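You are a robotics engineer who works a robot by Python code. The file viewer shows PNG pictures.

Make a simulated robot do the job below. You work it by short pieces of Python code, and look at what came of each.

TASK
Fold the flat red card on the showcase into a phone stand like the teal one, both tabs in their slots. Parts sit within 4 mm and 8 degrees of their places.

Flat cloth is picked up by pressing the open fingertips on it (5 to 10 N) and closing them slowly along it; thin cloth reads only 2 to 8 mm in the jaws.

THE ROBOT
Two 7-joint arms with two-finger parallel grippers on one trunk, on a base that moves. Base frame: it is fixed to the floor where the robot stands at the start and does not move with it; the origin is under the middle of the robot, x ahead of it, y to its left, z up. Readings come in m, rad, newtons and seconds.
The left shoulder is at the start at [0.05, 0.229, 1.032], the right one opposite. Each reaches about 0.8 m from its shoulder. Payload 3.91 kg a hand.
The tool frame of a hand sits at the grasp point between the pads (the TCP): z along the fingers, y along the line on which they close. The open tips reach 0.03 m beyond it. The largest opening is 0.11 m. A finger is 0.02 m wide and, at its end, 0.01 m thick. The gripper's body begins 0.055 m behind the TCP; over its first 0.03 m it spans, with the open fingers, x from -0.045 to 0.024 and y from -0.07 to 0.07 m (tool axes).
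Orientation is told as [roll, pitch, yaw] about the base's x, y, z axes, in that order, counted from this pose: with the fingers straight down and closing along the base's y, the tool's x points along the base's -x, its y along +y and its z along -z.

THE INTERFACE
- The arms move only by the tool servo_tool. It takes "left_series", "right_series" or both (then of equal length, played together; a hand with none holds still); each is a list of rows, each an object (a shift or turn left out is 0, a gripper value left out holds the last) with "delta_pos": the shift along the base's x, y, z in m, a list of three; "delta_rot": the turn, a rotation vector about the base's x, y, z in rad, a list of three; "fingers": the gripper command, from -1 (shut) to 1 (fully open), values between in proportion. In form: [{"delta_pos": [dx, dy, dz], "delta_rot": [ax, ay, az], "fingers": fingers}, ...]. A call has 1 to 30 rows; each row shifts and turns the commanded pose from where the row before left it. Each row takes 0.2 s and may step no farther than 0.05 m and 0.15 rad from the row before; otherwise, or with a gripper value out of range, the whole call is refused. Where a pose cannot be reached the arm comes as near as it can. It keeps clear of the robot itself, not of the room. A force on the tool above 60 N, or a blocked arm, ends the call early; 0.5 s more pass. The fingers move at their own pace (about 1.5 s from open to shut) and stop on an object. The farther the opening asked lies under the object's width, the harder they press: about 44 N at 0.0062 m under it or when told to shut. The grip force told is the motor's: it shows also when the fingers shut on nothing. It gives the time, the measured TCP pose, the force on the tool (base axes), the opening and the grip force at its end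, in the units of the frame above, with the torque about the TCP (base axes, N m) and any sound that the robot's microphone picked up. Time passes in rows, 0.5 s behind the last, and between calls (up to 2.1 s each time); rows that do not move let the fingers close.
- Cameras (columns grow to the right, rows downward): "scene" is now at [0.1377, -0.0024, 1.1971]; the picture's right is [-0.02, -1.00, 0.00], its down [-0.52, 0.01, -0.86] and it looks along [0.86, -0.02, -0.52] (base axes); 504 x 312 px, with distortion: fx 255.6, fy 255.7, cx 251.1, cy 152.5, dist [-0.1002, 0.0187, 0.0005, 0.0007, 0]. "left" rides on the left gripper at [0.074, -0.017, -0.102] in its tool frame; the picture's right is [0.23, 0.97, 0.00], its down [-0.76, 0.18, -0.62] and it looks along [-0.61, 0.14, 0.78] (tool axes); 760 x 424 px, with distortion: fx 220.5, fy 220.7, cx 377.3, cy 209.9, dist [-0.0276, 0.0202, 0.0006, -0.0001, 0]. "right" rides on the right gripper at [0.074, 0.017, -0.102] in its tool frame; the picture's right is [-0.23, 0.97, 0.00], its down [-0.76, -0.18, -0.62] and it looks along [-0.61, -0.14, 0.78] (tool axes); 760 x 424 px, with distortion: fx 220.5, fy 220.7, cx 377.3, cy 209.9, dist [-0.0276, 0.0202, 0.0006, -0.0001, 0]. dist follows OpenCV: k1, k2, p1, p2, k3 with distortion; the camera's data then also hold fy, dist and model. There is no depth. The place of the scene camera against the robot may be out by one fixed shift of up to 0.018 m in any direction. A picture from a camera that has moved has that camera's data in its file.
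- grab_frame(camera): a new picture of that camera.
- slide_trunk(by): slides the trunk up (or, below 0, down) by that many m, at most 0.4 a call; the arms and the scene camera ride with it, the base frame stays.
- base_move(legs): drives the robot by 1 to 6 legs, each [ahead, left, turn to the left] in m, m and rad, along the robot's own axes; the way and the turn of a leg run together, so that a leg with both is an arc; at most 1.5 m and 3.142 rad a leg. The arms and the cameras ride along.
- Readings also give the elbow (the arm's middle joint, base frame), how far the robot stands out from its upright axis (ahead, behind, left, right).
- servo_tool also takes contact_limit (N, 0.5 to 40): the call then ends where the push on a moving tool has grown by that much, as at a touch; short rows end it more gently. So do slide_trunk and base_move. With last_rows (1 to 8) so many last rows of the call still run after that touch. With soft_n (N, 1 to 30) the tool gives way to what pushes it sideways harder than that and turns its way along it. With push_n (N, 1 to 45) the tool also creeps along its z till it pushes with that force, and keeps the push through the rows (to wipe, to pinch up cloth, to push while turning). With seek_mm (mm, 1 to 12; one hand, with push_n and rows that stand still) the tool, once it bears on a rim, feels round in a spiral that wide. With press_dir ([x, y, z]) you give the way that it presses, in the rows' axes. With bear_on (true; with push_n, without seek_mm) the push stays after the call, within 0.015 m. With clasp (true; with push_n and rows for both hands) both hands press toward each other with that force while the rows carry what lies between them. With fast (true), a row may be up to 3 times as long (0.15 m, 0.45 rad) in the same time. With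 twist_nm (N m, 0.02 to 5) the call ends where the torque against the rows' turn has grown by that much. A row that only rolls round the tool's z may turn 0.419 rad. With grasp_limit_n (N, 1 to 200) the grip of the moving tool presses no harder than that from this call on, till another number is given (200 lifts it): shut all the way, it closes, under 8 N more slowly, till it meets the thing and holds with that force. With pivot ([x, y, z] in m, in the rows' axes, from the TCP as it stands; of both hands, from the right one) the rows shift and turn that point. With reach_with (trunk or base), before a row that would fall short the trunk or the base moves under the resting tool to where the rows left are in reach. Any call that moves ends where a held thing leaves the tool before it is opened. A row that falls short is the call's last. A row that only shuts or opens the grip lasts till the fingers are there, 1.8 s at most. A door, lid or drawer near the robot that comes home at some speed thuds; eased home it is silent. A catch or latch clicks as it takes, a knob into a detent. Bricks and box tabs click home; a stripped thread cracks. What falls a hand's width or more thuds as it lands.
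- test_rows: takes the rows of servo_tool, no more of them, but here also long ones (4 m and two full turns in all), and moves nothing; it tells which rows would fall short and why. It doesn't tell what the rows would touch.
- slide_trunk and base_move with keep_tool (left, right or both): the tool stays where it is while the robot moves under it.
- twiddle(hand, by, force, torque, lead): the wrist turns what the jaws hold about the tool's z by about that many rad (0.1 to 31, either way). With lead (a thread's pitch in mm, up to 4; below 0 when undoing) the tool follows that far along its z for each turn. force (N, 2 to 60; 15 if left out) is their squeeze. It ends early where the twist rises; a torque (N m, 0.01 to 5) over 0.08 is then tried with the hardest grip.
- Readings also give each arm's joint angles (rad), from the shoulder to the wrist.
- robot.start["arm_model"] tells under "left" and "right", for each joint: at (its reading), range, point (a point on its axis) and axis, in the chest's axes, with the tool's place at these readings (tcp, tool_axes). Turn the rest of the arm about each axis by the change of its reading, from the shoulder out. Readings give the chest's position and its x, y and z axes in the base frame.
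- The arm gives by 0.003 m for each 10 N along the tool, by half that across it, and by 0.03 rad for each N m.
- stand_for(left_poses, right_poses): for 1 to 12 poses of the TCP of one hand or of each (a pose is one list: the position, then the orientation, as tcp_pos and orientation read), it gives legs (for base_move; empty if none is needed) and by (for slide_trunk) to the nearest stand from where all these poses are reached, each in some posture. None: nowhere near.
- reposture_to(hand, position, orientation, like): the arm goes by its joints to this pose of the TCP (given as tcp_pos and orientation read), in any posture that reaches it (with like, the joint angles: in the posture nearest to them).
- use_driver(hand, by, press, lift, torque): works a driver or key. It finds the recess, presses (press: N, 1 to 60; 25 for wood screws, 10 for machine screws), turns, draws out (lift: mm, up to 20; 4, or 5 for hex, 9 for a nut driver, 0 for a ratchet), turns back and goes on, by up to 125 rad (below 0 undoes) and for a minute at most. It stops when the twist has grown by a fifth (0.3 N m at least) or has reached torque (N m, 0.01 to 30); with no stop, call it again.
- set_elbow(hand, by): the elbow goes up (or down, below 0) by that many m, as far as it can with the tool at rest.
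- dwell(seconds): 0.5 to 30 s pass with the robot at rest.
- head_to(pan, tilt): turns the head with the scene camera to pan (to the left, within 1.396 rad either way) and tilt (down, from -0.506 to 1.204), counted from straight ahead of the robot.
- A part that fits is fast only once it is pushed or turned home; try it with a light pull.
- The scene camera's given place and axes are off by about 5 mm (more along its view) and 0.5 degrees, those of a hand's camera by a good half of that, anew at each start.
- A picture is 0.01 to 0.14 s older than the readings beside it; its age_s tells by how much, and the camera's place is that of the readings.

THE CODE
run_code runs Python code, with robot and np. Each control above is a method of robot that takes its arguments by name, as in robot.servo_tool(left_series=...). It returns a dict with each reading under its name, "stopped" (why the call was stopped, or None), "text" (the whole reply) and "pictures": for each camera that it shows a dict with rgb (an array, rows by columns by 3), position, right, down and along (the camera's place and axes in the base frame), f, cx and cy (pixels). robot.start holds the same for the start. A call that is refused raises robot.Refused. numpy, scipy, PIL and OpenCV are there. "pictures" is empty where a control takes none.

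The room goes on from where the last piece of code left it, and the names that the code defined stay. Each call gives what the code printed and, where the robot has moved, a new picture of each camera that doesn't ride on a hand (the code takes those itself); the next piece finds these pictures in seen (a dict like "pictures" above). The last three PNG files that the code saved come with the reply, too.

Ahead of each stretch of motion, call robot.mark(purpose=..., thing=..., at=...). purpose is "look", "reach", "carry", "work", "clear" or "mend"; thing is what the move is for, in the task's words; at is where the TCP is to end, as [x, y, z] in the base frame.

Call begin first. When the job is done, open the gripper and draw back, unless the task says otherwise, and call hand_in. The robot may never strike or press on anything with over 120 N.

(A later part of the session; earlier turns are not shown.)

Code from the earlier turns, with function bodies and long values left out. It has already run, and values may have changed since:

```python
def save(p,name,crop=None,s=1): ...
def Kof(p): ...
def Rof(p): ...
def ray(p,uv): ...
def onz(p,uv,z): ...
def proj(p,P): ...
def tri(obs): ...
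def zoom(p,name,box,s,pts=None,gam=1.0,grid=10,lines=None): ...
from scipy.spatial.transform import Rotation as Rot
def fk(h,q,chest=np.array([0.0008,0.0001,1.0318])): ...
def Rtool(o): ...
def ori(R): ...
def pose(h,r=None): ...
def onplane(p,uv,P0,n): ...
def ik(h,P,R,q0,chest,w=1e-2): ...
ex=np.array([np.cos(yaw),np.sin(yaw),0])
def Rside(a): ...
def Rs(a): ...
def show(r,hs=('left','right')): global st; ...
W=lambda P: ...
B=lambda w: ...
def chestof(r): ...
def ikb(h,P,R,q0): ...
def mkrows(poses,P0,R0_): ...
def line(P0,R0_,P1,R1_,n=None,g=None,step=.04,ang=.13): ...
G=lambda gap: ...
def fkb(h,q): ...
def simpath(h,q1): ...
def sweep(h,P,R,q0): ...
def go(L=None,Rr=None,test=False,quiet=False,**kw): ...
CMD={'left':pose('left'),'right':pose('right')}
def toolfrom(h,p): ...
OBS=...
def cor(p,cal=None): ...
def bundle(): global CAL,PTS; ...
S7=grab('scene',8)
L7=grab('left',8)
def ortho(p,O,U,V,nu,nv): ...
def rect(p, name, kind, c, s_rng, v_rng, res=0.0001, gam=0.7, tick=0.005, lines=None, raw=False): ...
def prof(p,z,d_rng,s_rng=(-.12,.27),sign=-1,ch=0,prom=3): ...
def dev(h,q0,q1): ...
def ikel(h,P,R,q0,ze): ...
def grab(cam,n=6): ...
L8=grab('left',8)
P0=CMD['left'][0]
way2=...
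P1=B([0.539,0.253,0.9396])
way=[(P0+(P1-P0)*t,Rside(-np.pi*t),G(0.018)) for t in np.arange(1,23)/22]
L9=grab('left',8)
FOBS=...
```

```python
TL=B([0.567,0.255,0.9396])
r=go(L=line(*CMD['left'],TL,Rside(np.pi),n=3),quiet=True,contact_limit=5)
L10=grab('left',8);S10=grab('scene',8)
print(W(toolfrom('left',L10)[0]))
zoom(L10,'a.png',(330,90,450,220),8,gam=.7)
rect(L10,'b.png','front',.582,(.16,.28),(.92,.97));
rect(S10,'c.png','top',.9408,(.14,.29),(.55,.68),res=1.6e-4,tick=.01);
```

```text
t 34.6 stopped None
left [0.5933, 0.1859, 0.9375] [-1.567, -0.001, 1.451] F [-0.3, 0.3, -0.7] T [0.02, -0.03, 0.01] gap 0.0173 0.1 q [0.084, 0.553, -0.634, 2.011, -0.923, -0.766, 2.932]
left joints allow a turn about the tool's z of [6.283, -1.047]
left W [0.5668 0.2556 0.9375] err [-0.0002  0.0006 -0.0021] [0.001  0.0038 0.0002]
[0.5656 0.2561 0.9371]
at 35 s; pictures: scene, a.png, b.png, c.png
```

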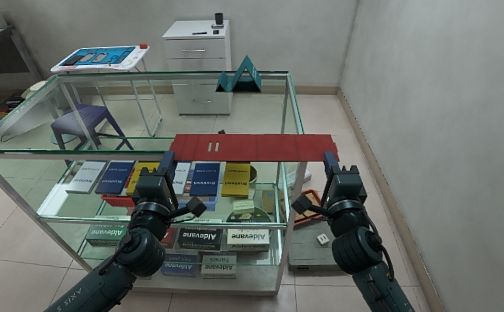

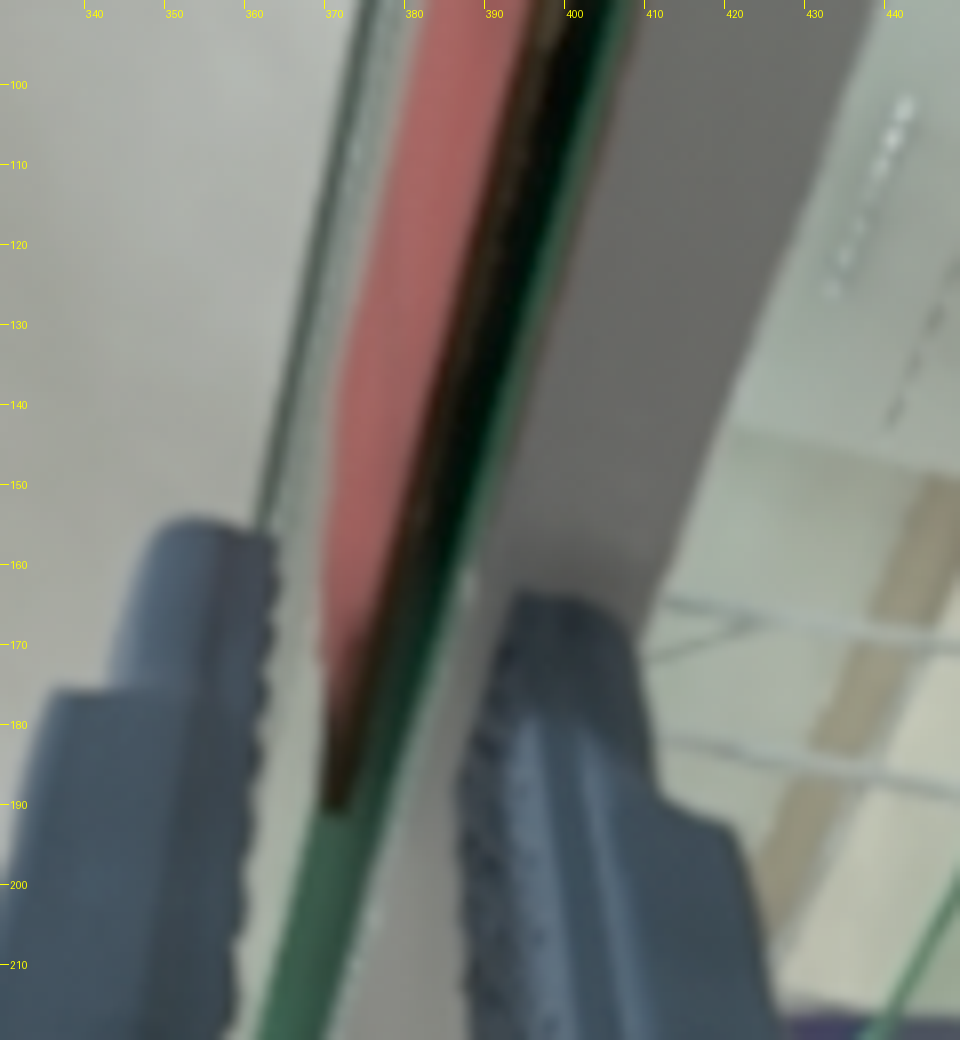

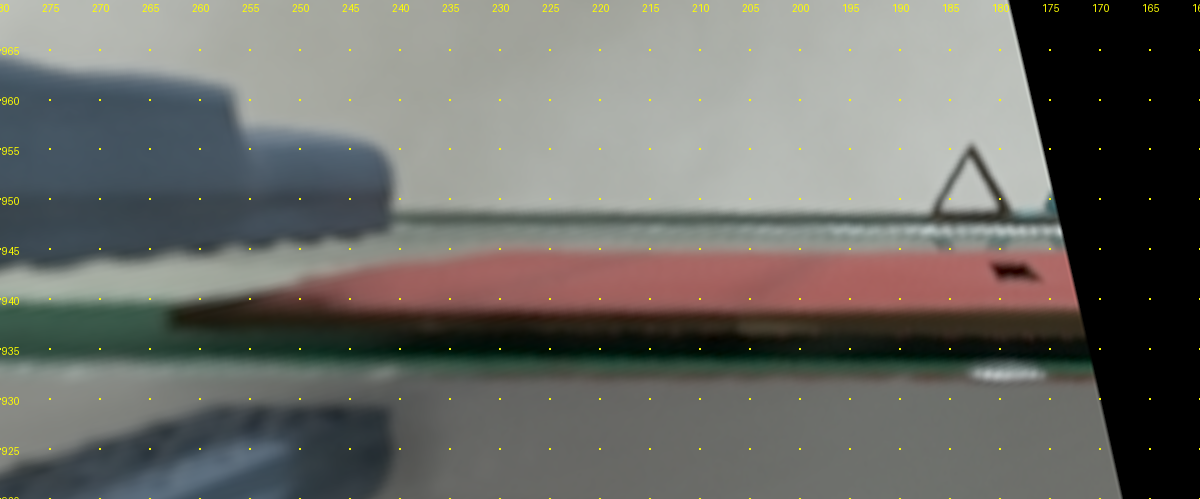

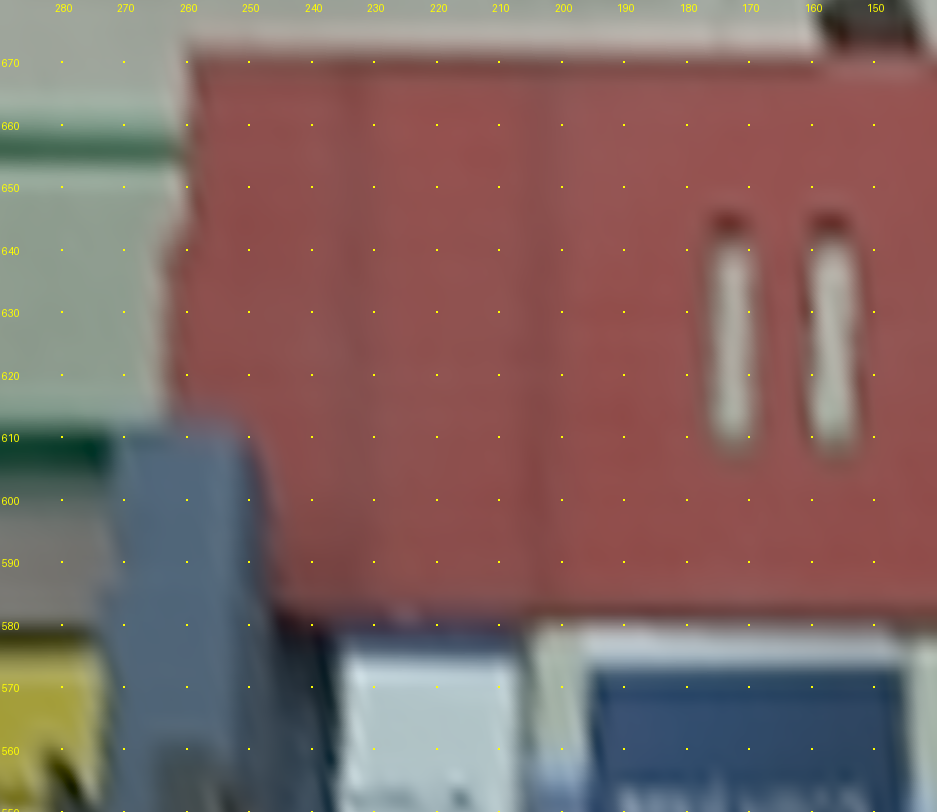

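```python
TL=B([0.567,0.255,0.9406])
r=go(L=[(TL,Rside(np.pi),-1),(TL,Rside(np.pi),-1),(TL,Rside(np.pi),-1),(TL,Rside(np.pi),-1)])
L11=grab('left',8);S11=grab('scene',8)
print(W(toolfrom('left',L11)[0]))
zoom(L11,'a.png',(330,90,450,220),8,gam=.6)
rect(L11,'b.png','front',.582,(.16,.28),(.92,.97),gam=.55);
rect(S11,'c.png','top',.9408,(.14,.29),(.55,.68),res=1.6e-4,tick=.01);
for s_ in (.2,.23):
    pass
print(prof(L11,.9393,(.585,.60),s_rng=(.19,.245),prom=1.5),prof(L11,.9393,(.62,.65),s_rng=(.19,.25),prom=1.5))
```

```text
t 35.5 stopped None
left [0.5935, 0.1855, 0.9393] [-1.57, -0.002, 1.452] F [0.8, -0.1, 1.3] T [-0.06, -0.03, 0.09] gap 0.0018 43.9 q [0.065, 0.531, -0.606, 2.012, -0.925, -0.745, 2.909]
right [0.5575, -0.1529, 0.9394] [1.573, -0.001, -1.686] F [-0.4, 0.9, 0.0] T [-0.03, -0.05, 0.0] gap 0.0019 43.7 q [-0.059, 0.201, -0.386, 1.984, -0.881, -0.52, 2.56]
left_mean force [1.01, -0.11, 1.47]
right_mean force [0.06, 0.22, 0.13]
left joints allow a turn about the tool's z of [6.283, -1.047]
left W [0.567  0.2552 0.9393] err [ 0.      0.0002 -0.0013] [0.002  0.0008 0.0012]
[0.5651 0.2552 0.9391]
[(238.3, 1.5), (206.8, 4.7), (193.8, 5.0)] [(238.5, 7.5), (206.8, 6.7)]
at 36 s; pictures: scene, a.png, b.png, c.png
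```

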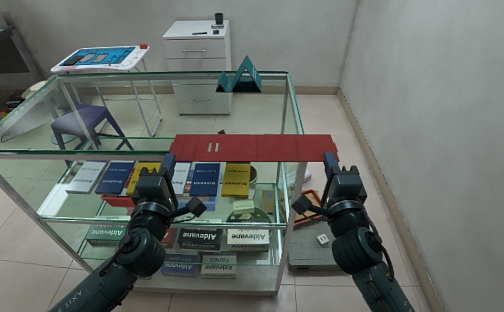

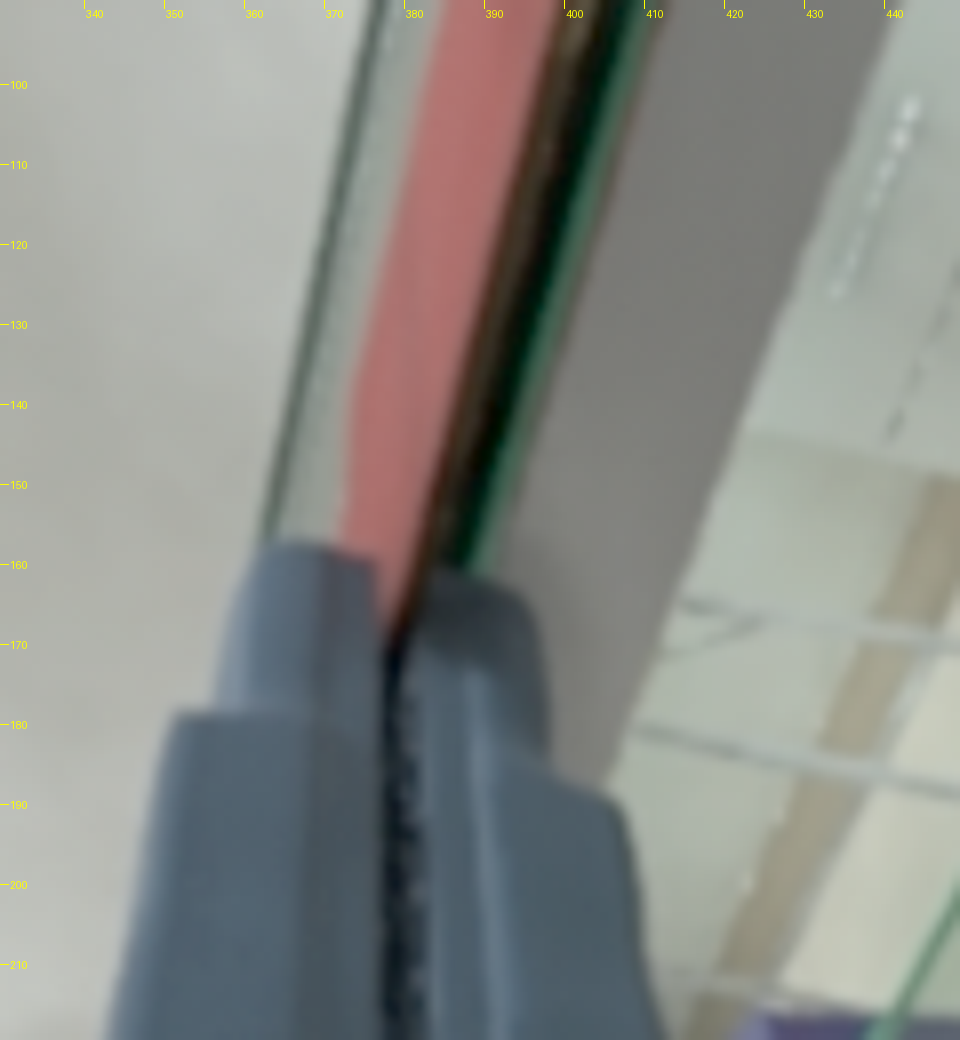

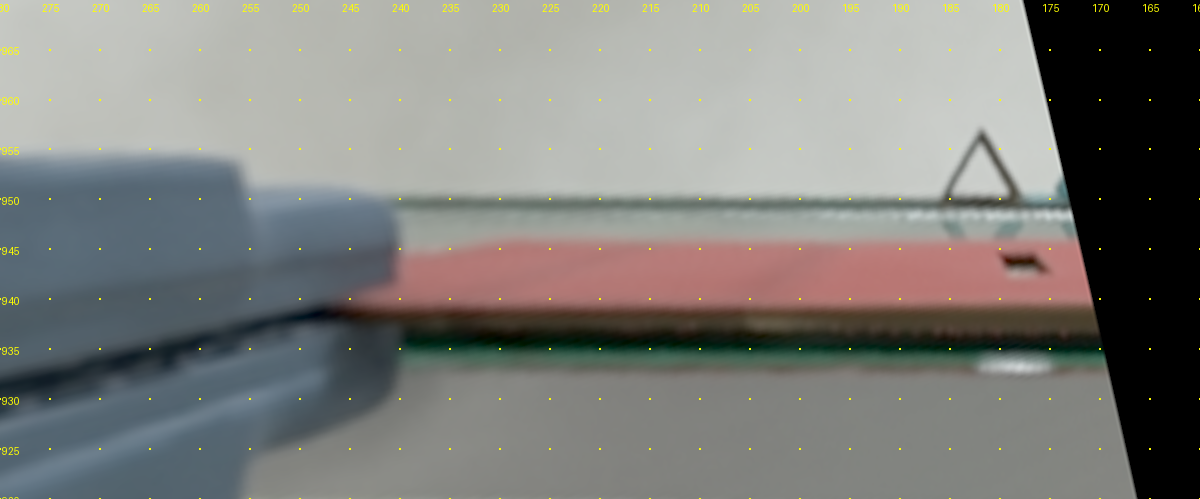

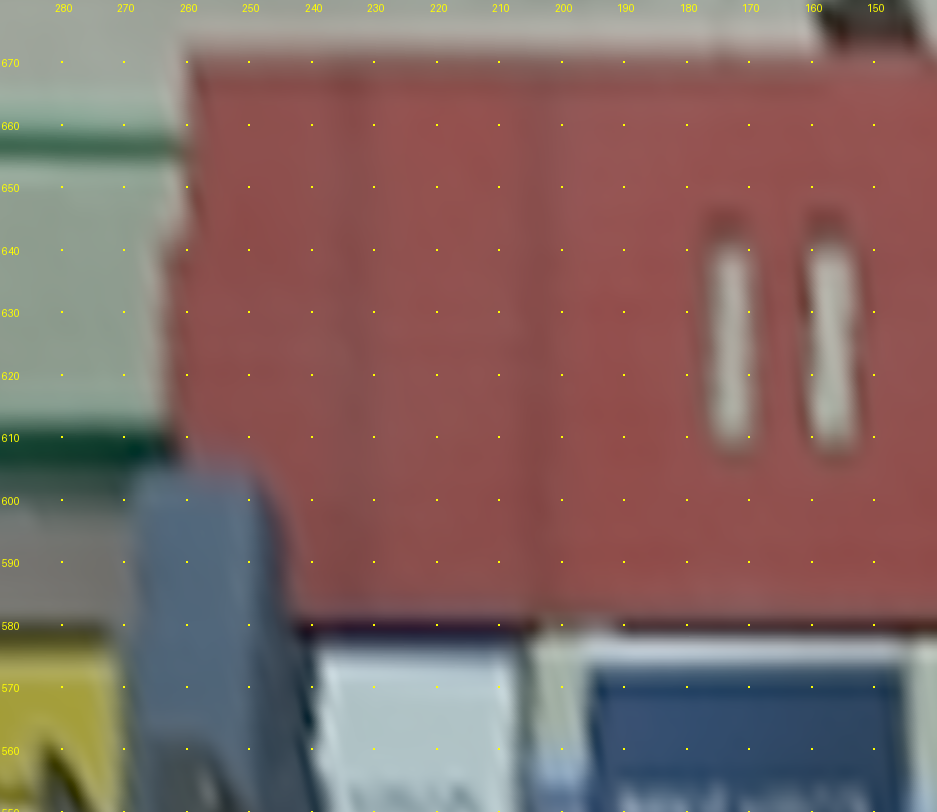

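```python
rad=np.radians
def dirv(a): return np.array([0,np.cos(a),np.sin(a)])
C2=np.array([0.567,0.2051,0.9406]);HH=0.0011;GL=0.0199
def lip(t2,t1,off=(0,0,0)):
    a2=rad(t2);a=rad(t2+t1)
    w=C2+[0,0,HH]+0.030*dirv(a2)+GL*dirv(a)-HH*dirv(a+np.pi/2)+off
    return B(w),Rside(a-np.pi),None
robot.mark(purpose='work',thing='small end flap: fold the lip',at=lip(100,125)[0].tolist())
way=[lip(45*t,75*t) for t in np.arange(1,16)/15];way+=[way[-1]]*3
r=go(L=way,contact_limit=12)
L12=grab('left',8);S12=grab('scene',8)
print(W(toolfrom('left',L12)[0]))
save(L12,'a.png',s=2)
rect(L12,'b.png','front',.582,(.16,.28),(.92,1.01),gam=.55);
zoom(S12,'c.png',(140,110,350,200),7)
```

```text
t 39.3 stopped None
left [0.59, 0.1506, 0.9807] [1.576, -1.038, -1.692] F [0.0, 6.0, 1.9] T [0.0, -0.18, -0.14] gap 0.0018 43.6 q [0.522, 0.709, -1.117, 2.086, -0.77, -1.162, 0.958]
right [0.5588, -0.1551, 0.9397] [1.567, 0.0, -1.687] F [-0.7, -5.1, 0.0] T [0.05, 0.07, 0.12] gap 0.0019 44.4 q [-0.058, 0.208, -0.384, 1.986, -0.874, -0.525, 2.557]
left_mean force [0.3, 4.9, 1.07]
right_mean force [-0.28, -5.16, 0.41]
left joints allow a turn about the tool's z of [4.887, -2.967]
left W [0.5677 0.2201 0.9807] err [0.0007 0.0028 0.    ] [ 0.0092 -0.0026  0.0033]
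[0.5661 0.2205 0.9804]
at 39 s; pictures: scene, a.png, b.png, c.png
```

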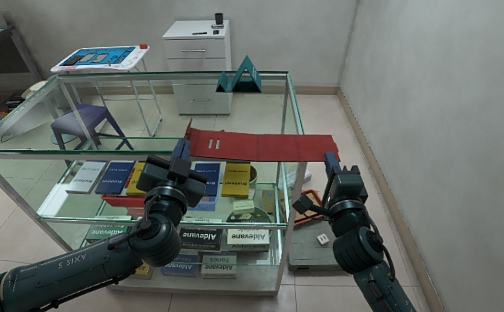

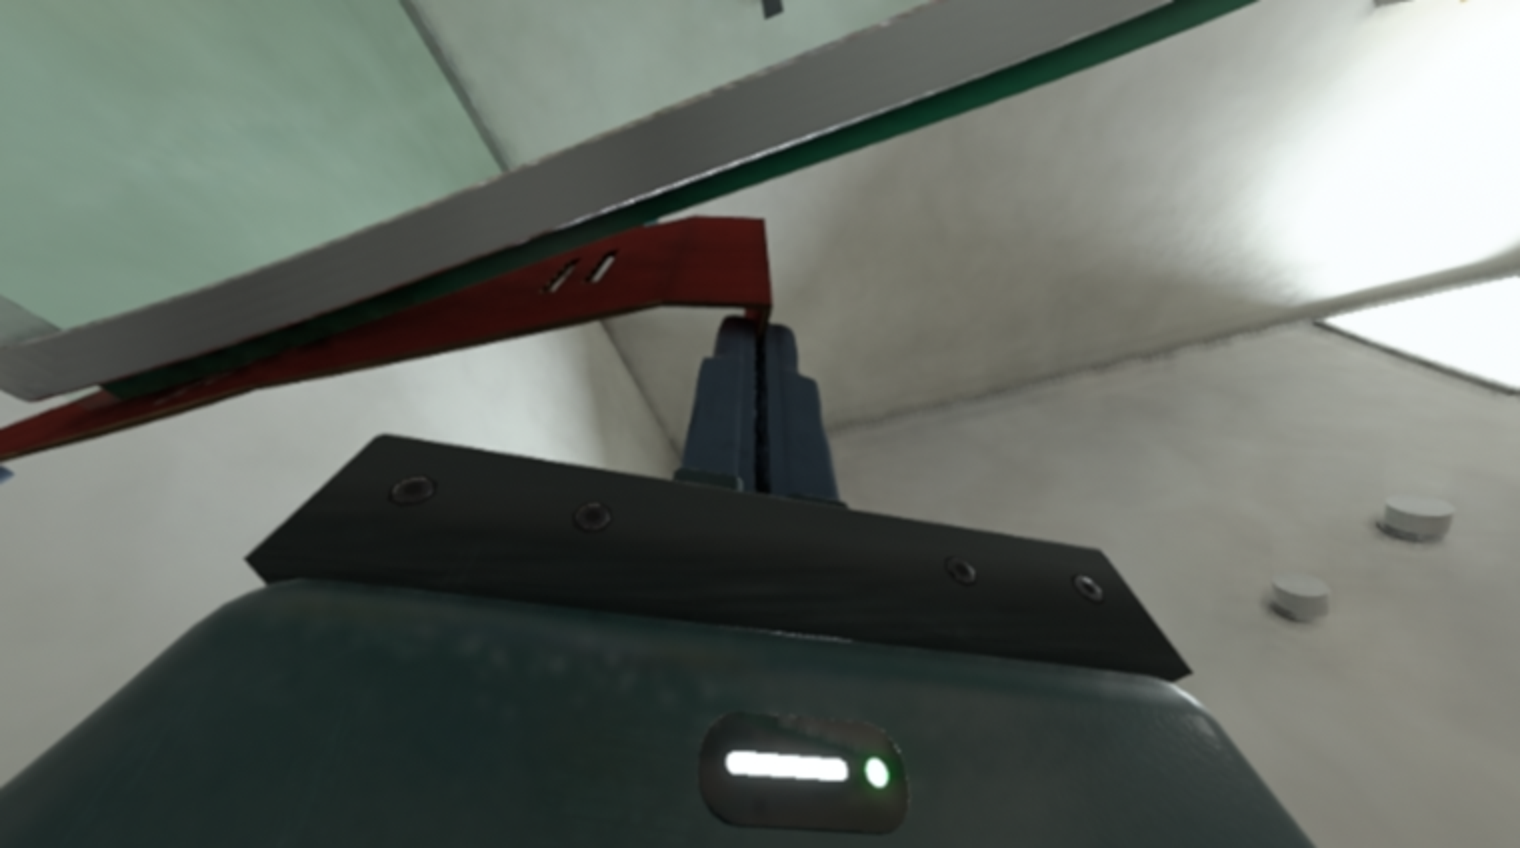

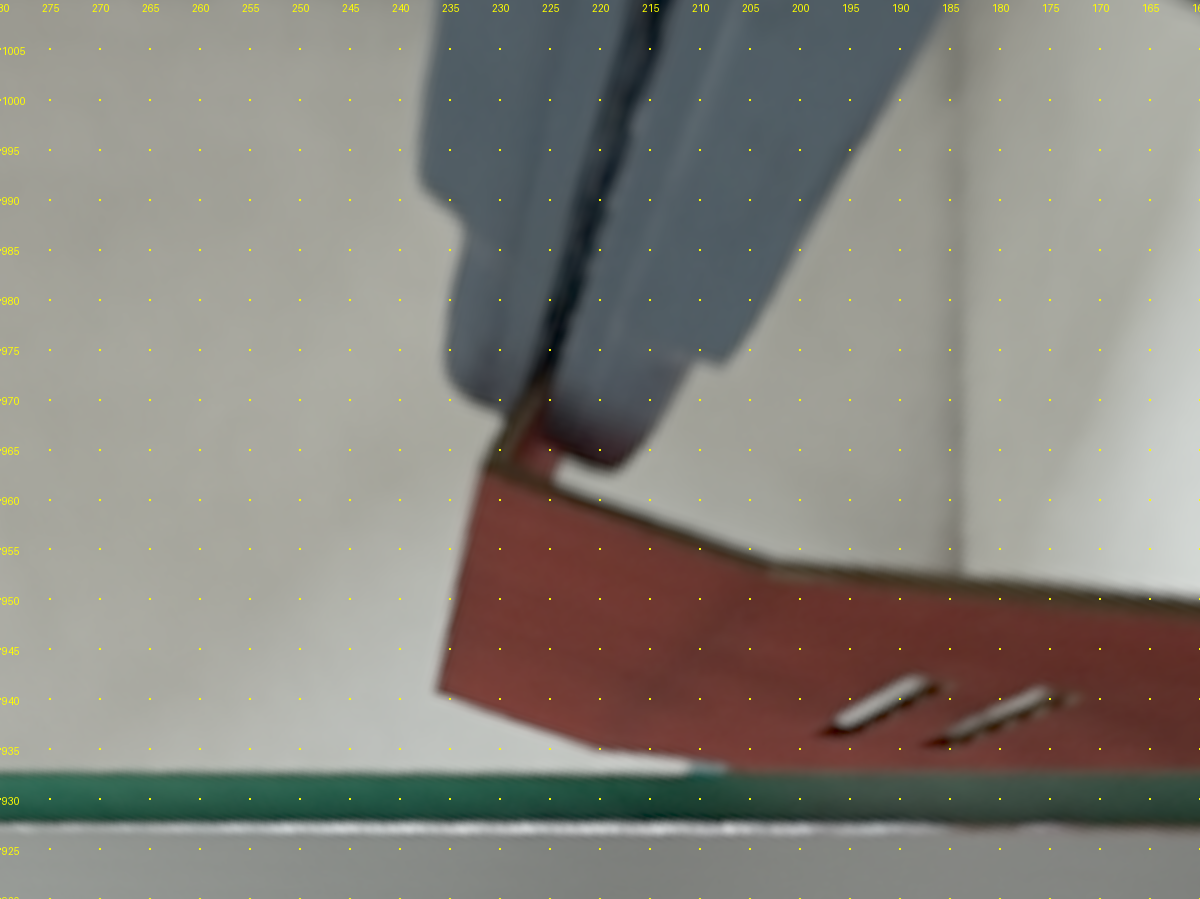

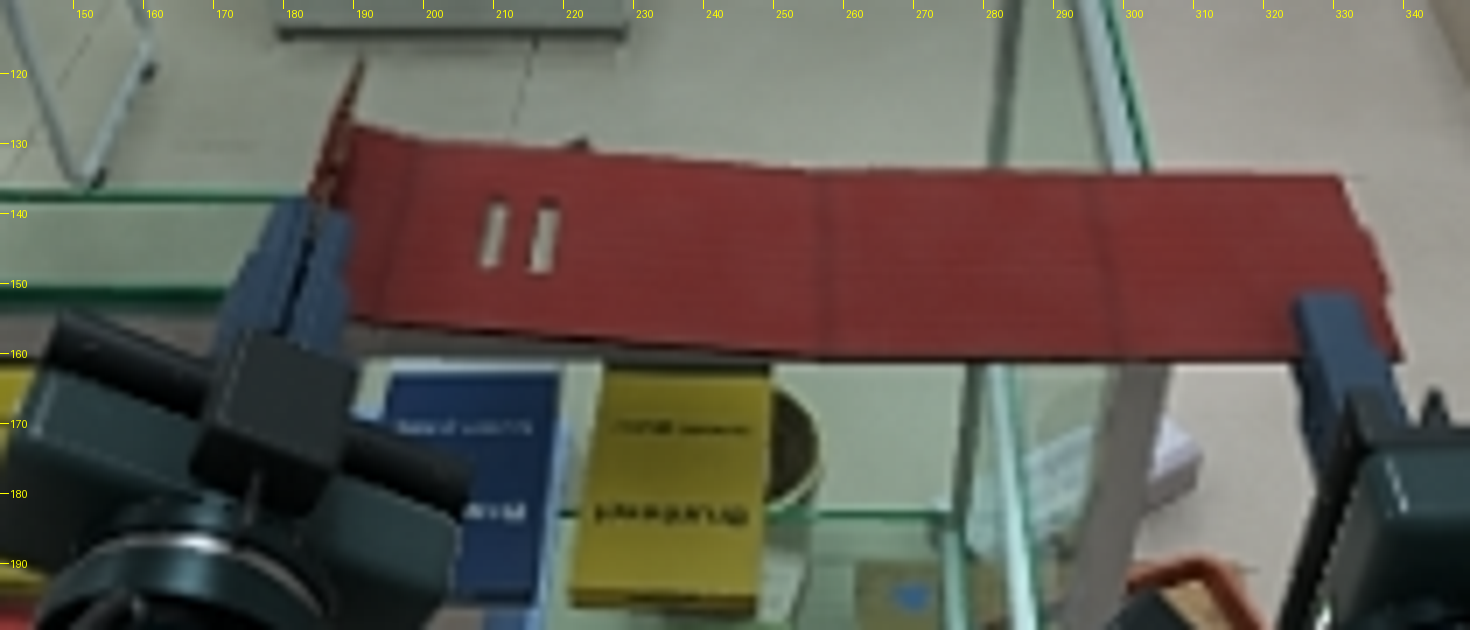

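```python
way=[lip(45+37*t,75+28*t) for t in np.arange(1,11)/10];way+=[way[-1]]*3
r=go(L=way,contact_limit=14)
def look(n=8,srng=(.15,.27),zr=(.92,1.01),d=.582):
    global Lp,Sp
    Lp=grab('left',n);Sp=grab('scene',n)
    print('camtool',W(toolfrom('left',Lp)[0]))
    save(Lp,'a.png',s=2)
    rect(Lp,'b.png','front',d,srng,zr,gam=.55);
    zoom(Sp,'c.png',(140,100,350,190),7)
    return Lp,Sp
L13,S13=look()
```

```text
t 42.1 stopped None
left [0.5862, 0.1195, 0.9697] [1.571, 0.088, -1.692] F [-0.6, 0.4, 0.5] T [-0.05, 0.01, 0.02] gap 0.0018 44.1 q [0.742, 0.665, -1.401, 2.032, -0.744, -1.319, -0.045]
right [0.559, -0.1523, 0.941] [1.572, -0.001, -1.691] F [0.3, -1.3, -0.5] T [0.03, 0.01, -0.04] gap 0.0019 43.9 q [-0.059, 0.199, -0.386, 1.984, -0.885, -0.524, 2.559]
left_mean force [0.14, 0.85, 0.76]
right_mean force [0.18, -0.69, 0.09]
left joints allow a turn about the tool's z of [3.84, -3.84]
left W [0.5677 0.1888 0.9697] err [ 0.0007 -0.0005 -0.0011] [ 0.0007 -0.0002 -0.0012]
camtool [0.5662 0.1898 0.9694]
at 42 s; pictures: scene, a.png, b.png, c.png
```

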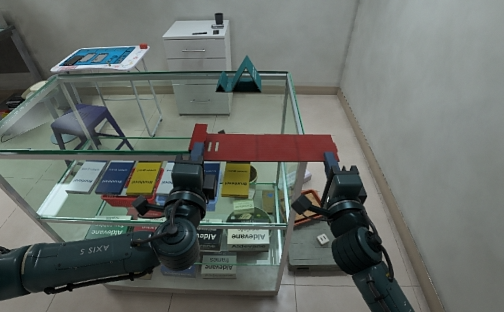

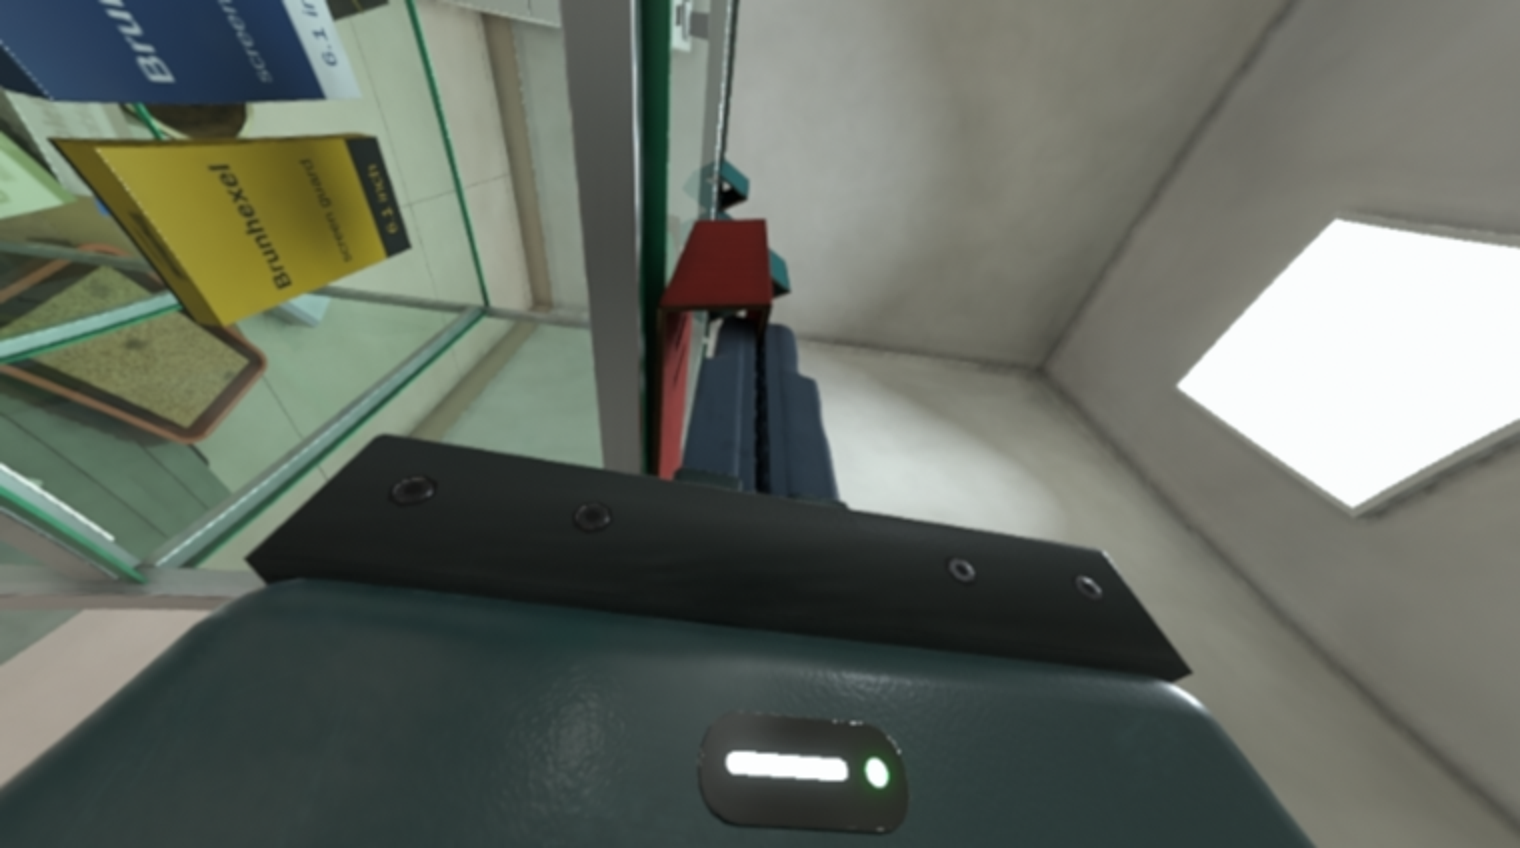

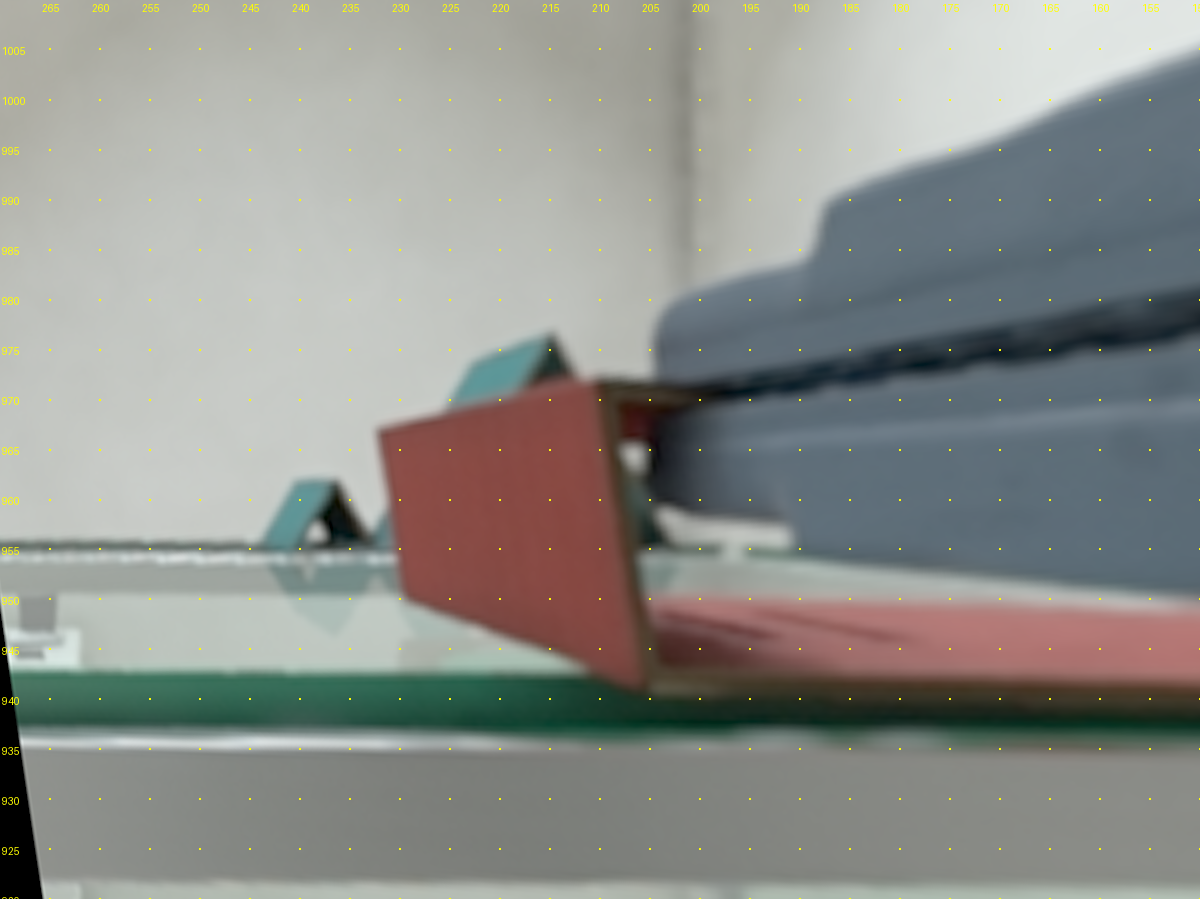

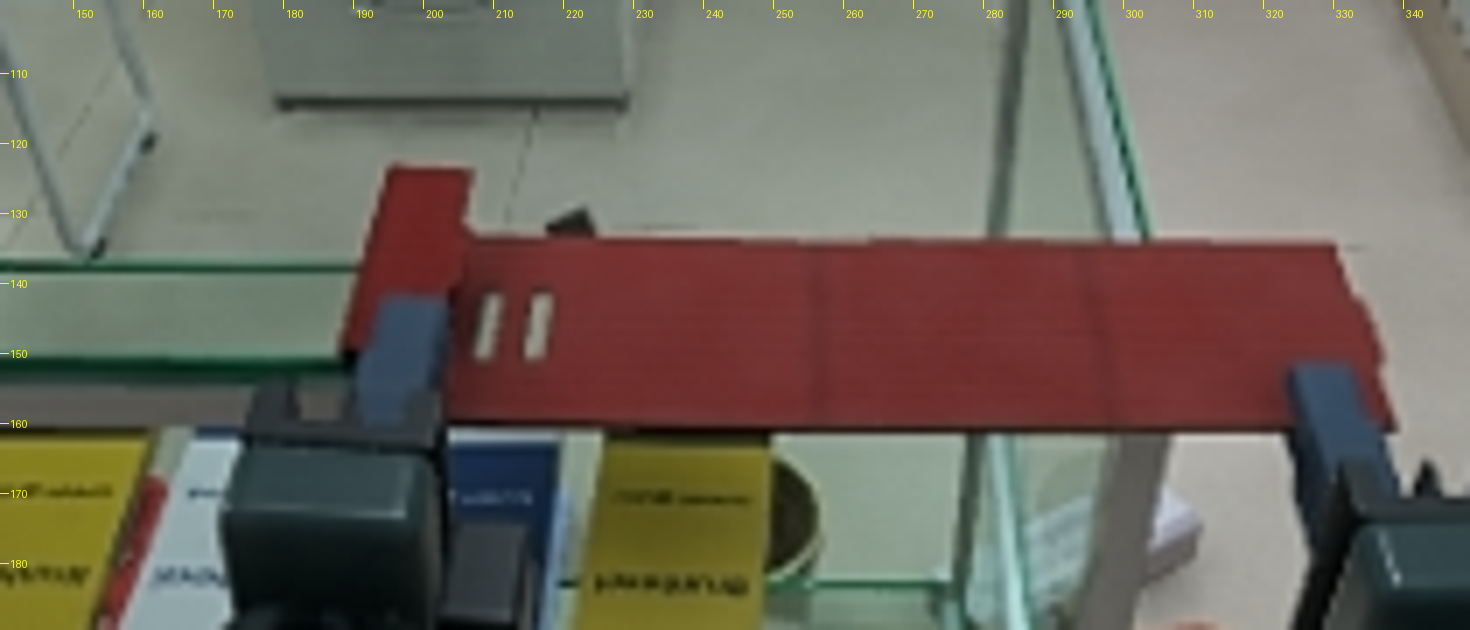

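```python
C2=np.array([0.567,0.2051,0.9406]);HH=0.0
last=W(CMD['left'][0]-lip(82,103)[0])
way=[lip(82+17*t,103+22*t,last*(1-t)) for t in np.arange(1,8)/7];way+=[way[-1]]*3
r=go(L=way,contact_limit=8)
L14,S14=look()
```

```text
t 44.3 stopped None
left [0.5856, 0.1181, 0.9572] [1.572, 0.766, -1.69] F [-1.5, 1.2, 0.2] T [-0.13, 0.01, 0.02] gap 0.0018 44.0 q [0.852, 0.653, -1.56, 1.995, -0.73, -1.389, -0.618]
right [0.559, -0.1522, 0.9411] [1.572, -0.001, -1.689] F [0.4, -0.7, 0.5] T [-0.01, 0.0, -0.02] gap 0.0019 43.7 q [-0.059, 0.199, -0.386, 1.984, -0.885, -0.522, 2.559]
left_mean force [-0.06, 0.04, 0.62]
right_mean force [-0.28, -0.16, 0.0]
left joints allow a turn about the tool's z of [3.142, -4.363]
left W [0.5673 0.1874 0.9572] err [0.0003 0.0013 0.0008] [-0.0019 -0.0009 -0.    ]
camtool [0.5661 0.1849 0.9567]
at 44 s; pictures: scene, a.png, b.png, c.png
```

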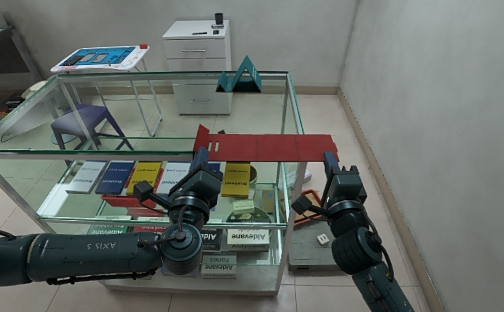

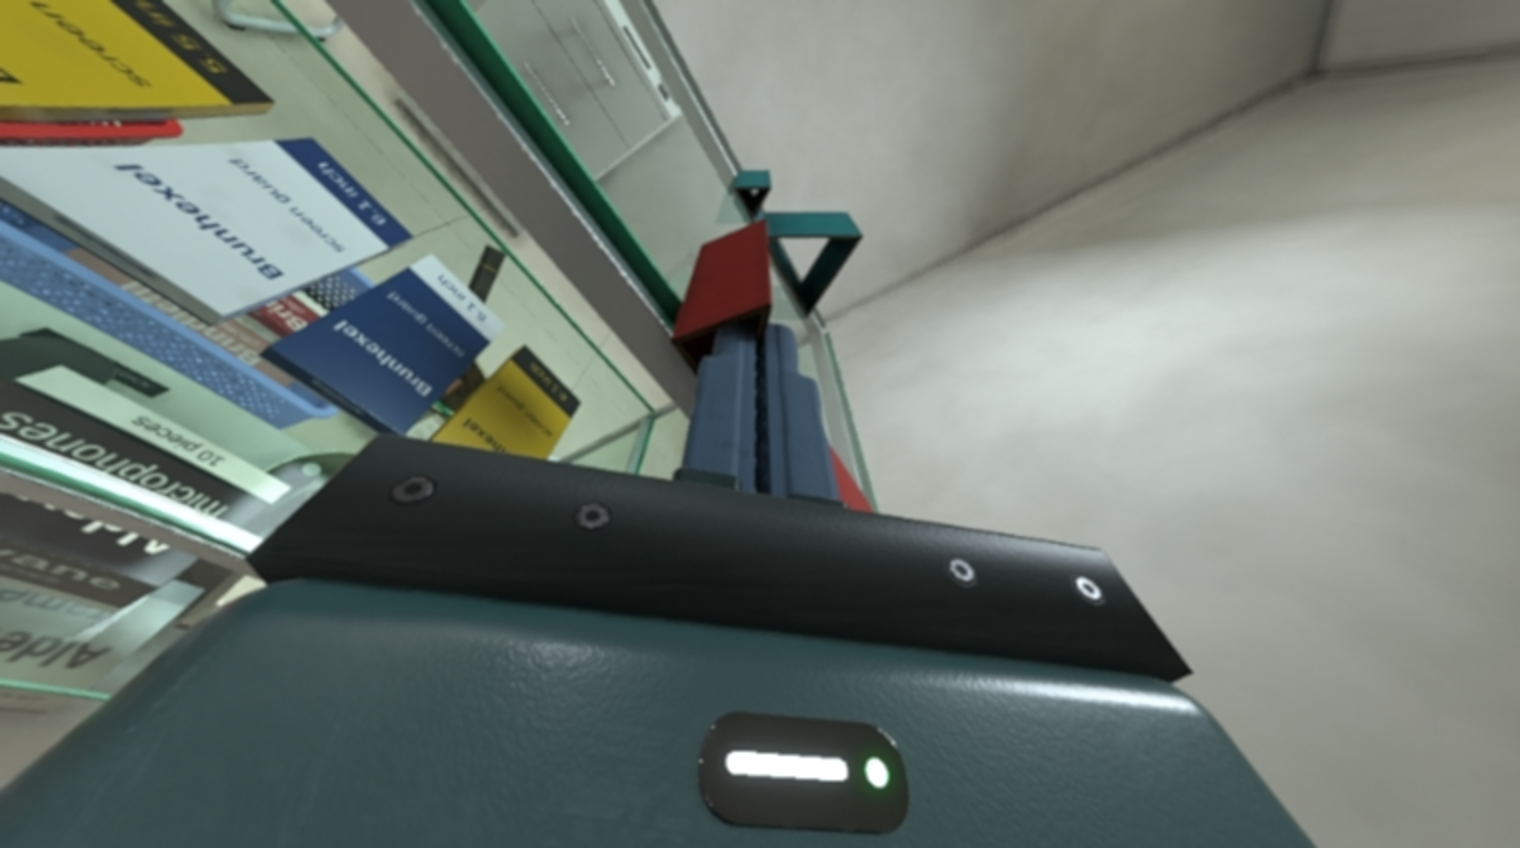

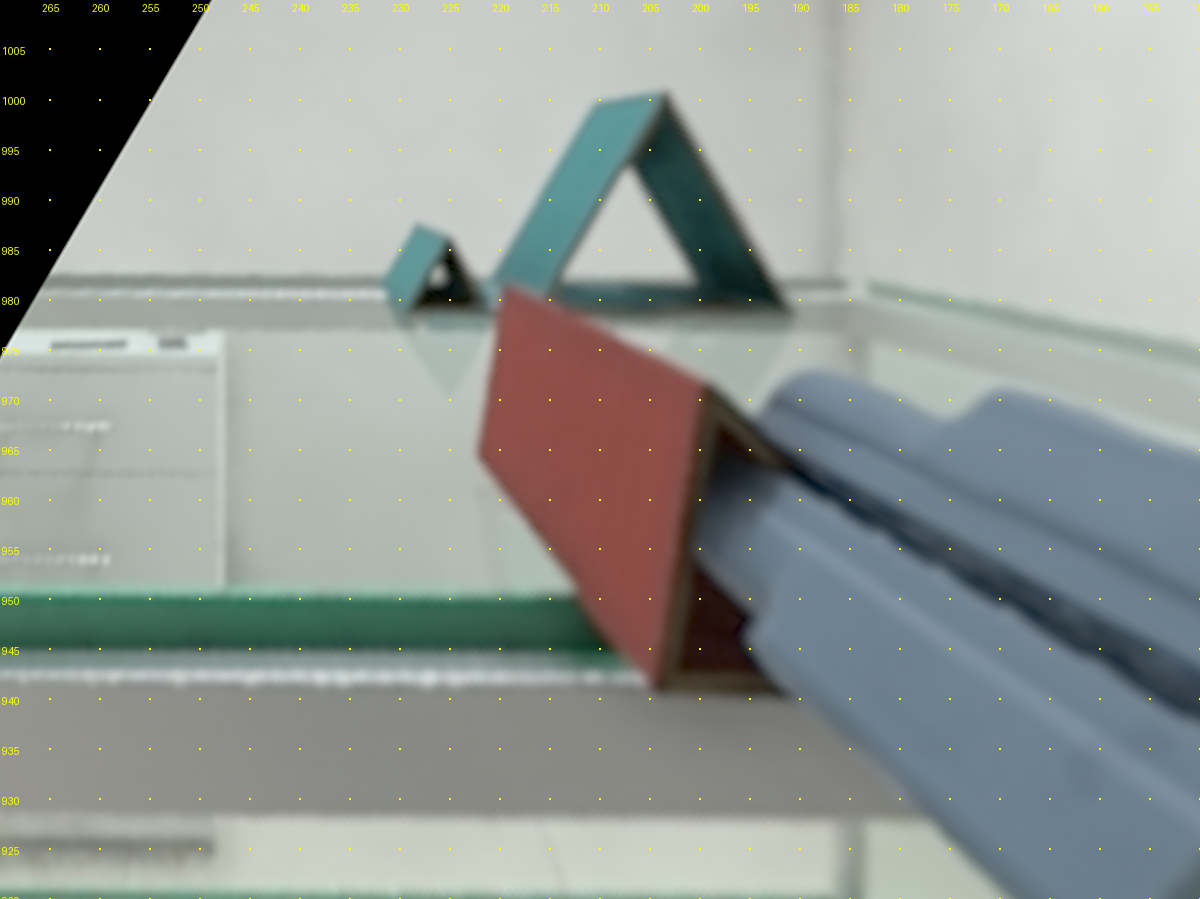

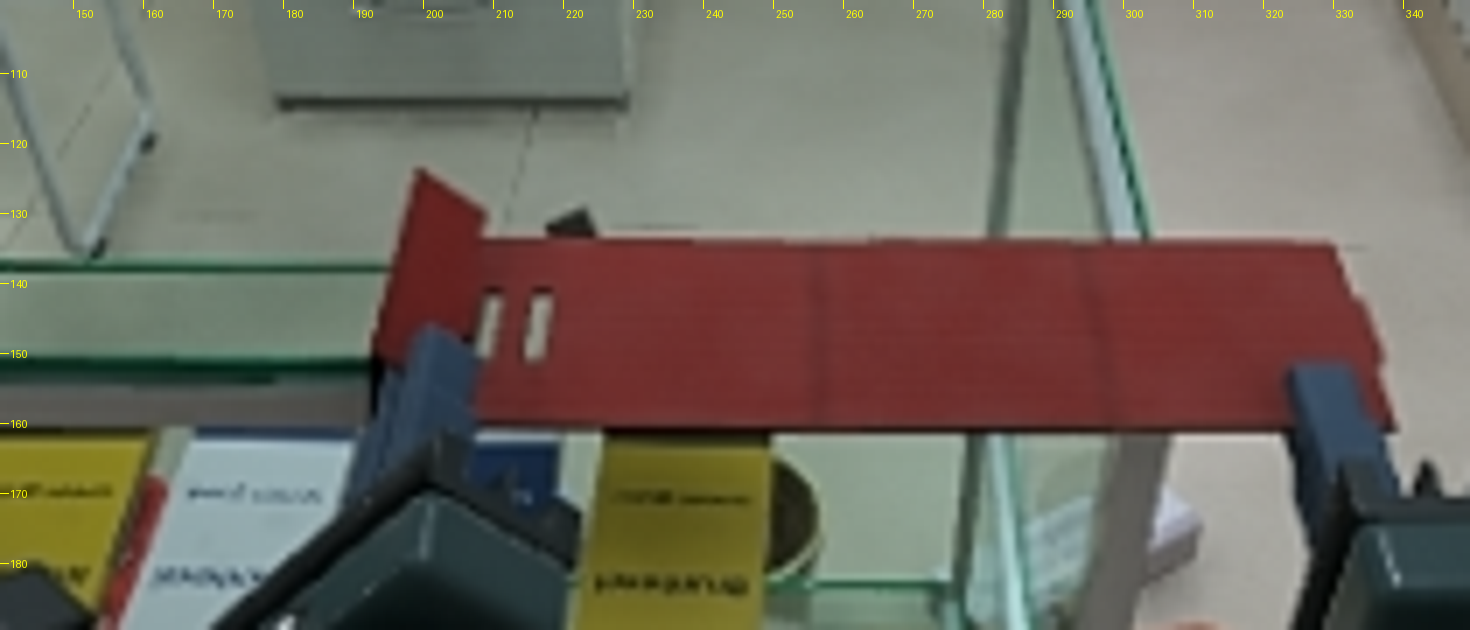

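```python
P,R=CMD['left'];nrm=B(dirv(rad(134)))
robot.mark(purpose='clear',thing='small end flap',at=(P+nrm*.008-ex*.022).tolist())
way=[(P+nrm*.003,R,None),(P+nrm*.006,R,G(.007)),(P+nrm*.008,R,G(.014))];way+=[way[-1]]*3
r=go(L=way)
L15,S15=look()
```

```text
t 45.6 stopped None
left [0.5843, 0.112, 0.9615] [1.574, 0.772, -1.692] F [0.4, 0.8, -0.3] T [-0.01, 0.01, 0.0] gap 0.0136 0.1 q [0.857, 0.639, -1.557, 2.0, -0.721, -1.398, -0.642]
right [0.559, -0.1521, 0.9411] [1.572, -0.001, -1.689] F [0.7, -1.3, 0.3] T [0.01, -0.02, 0.01] gap 0.0019 43.1 q [-0.059, 0.201, -0.386, 1.984, -0.883, -0.524, 2.559]
left_mean force [-0.57, 0.1, -0.22]
right_mean force [0.07, 0.2, 0.12]
left joints allow a turn about the tool's z of [3.142, -4.363]
left W [0.5667 0.1811 0.9615] err [-0.0003  0.0006 -0.0007] [ 0.0041 -0.0023 -0.0034]
camtool [0.5665 0.1802 0.9613]
at 46 s; pictures: scene, a.png, b.png, c.png
```

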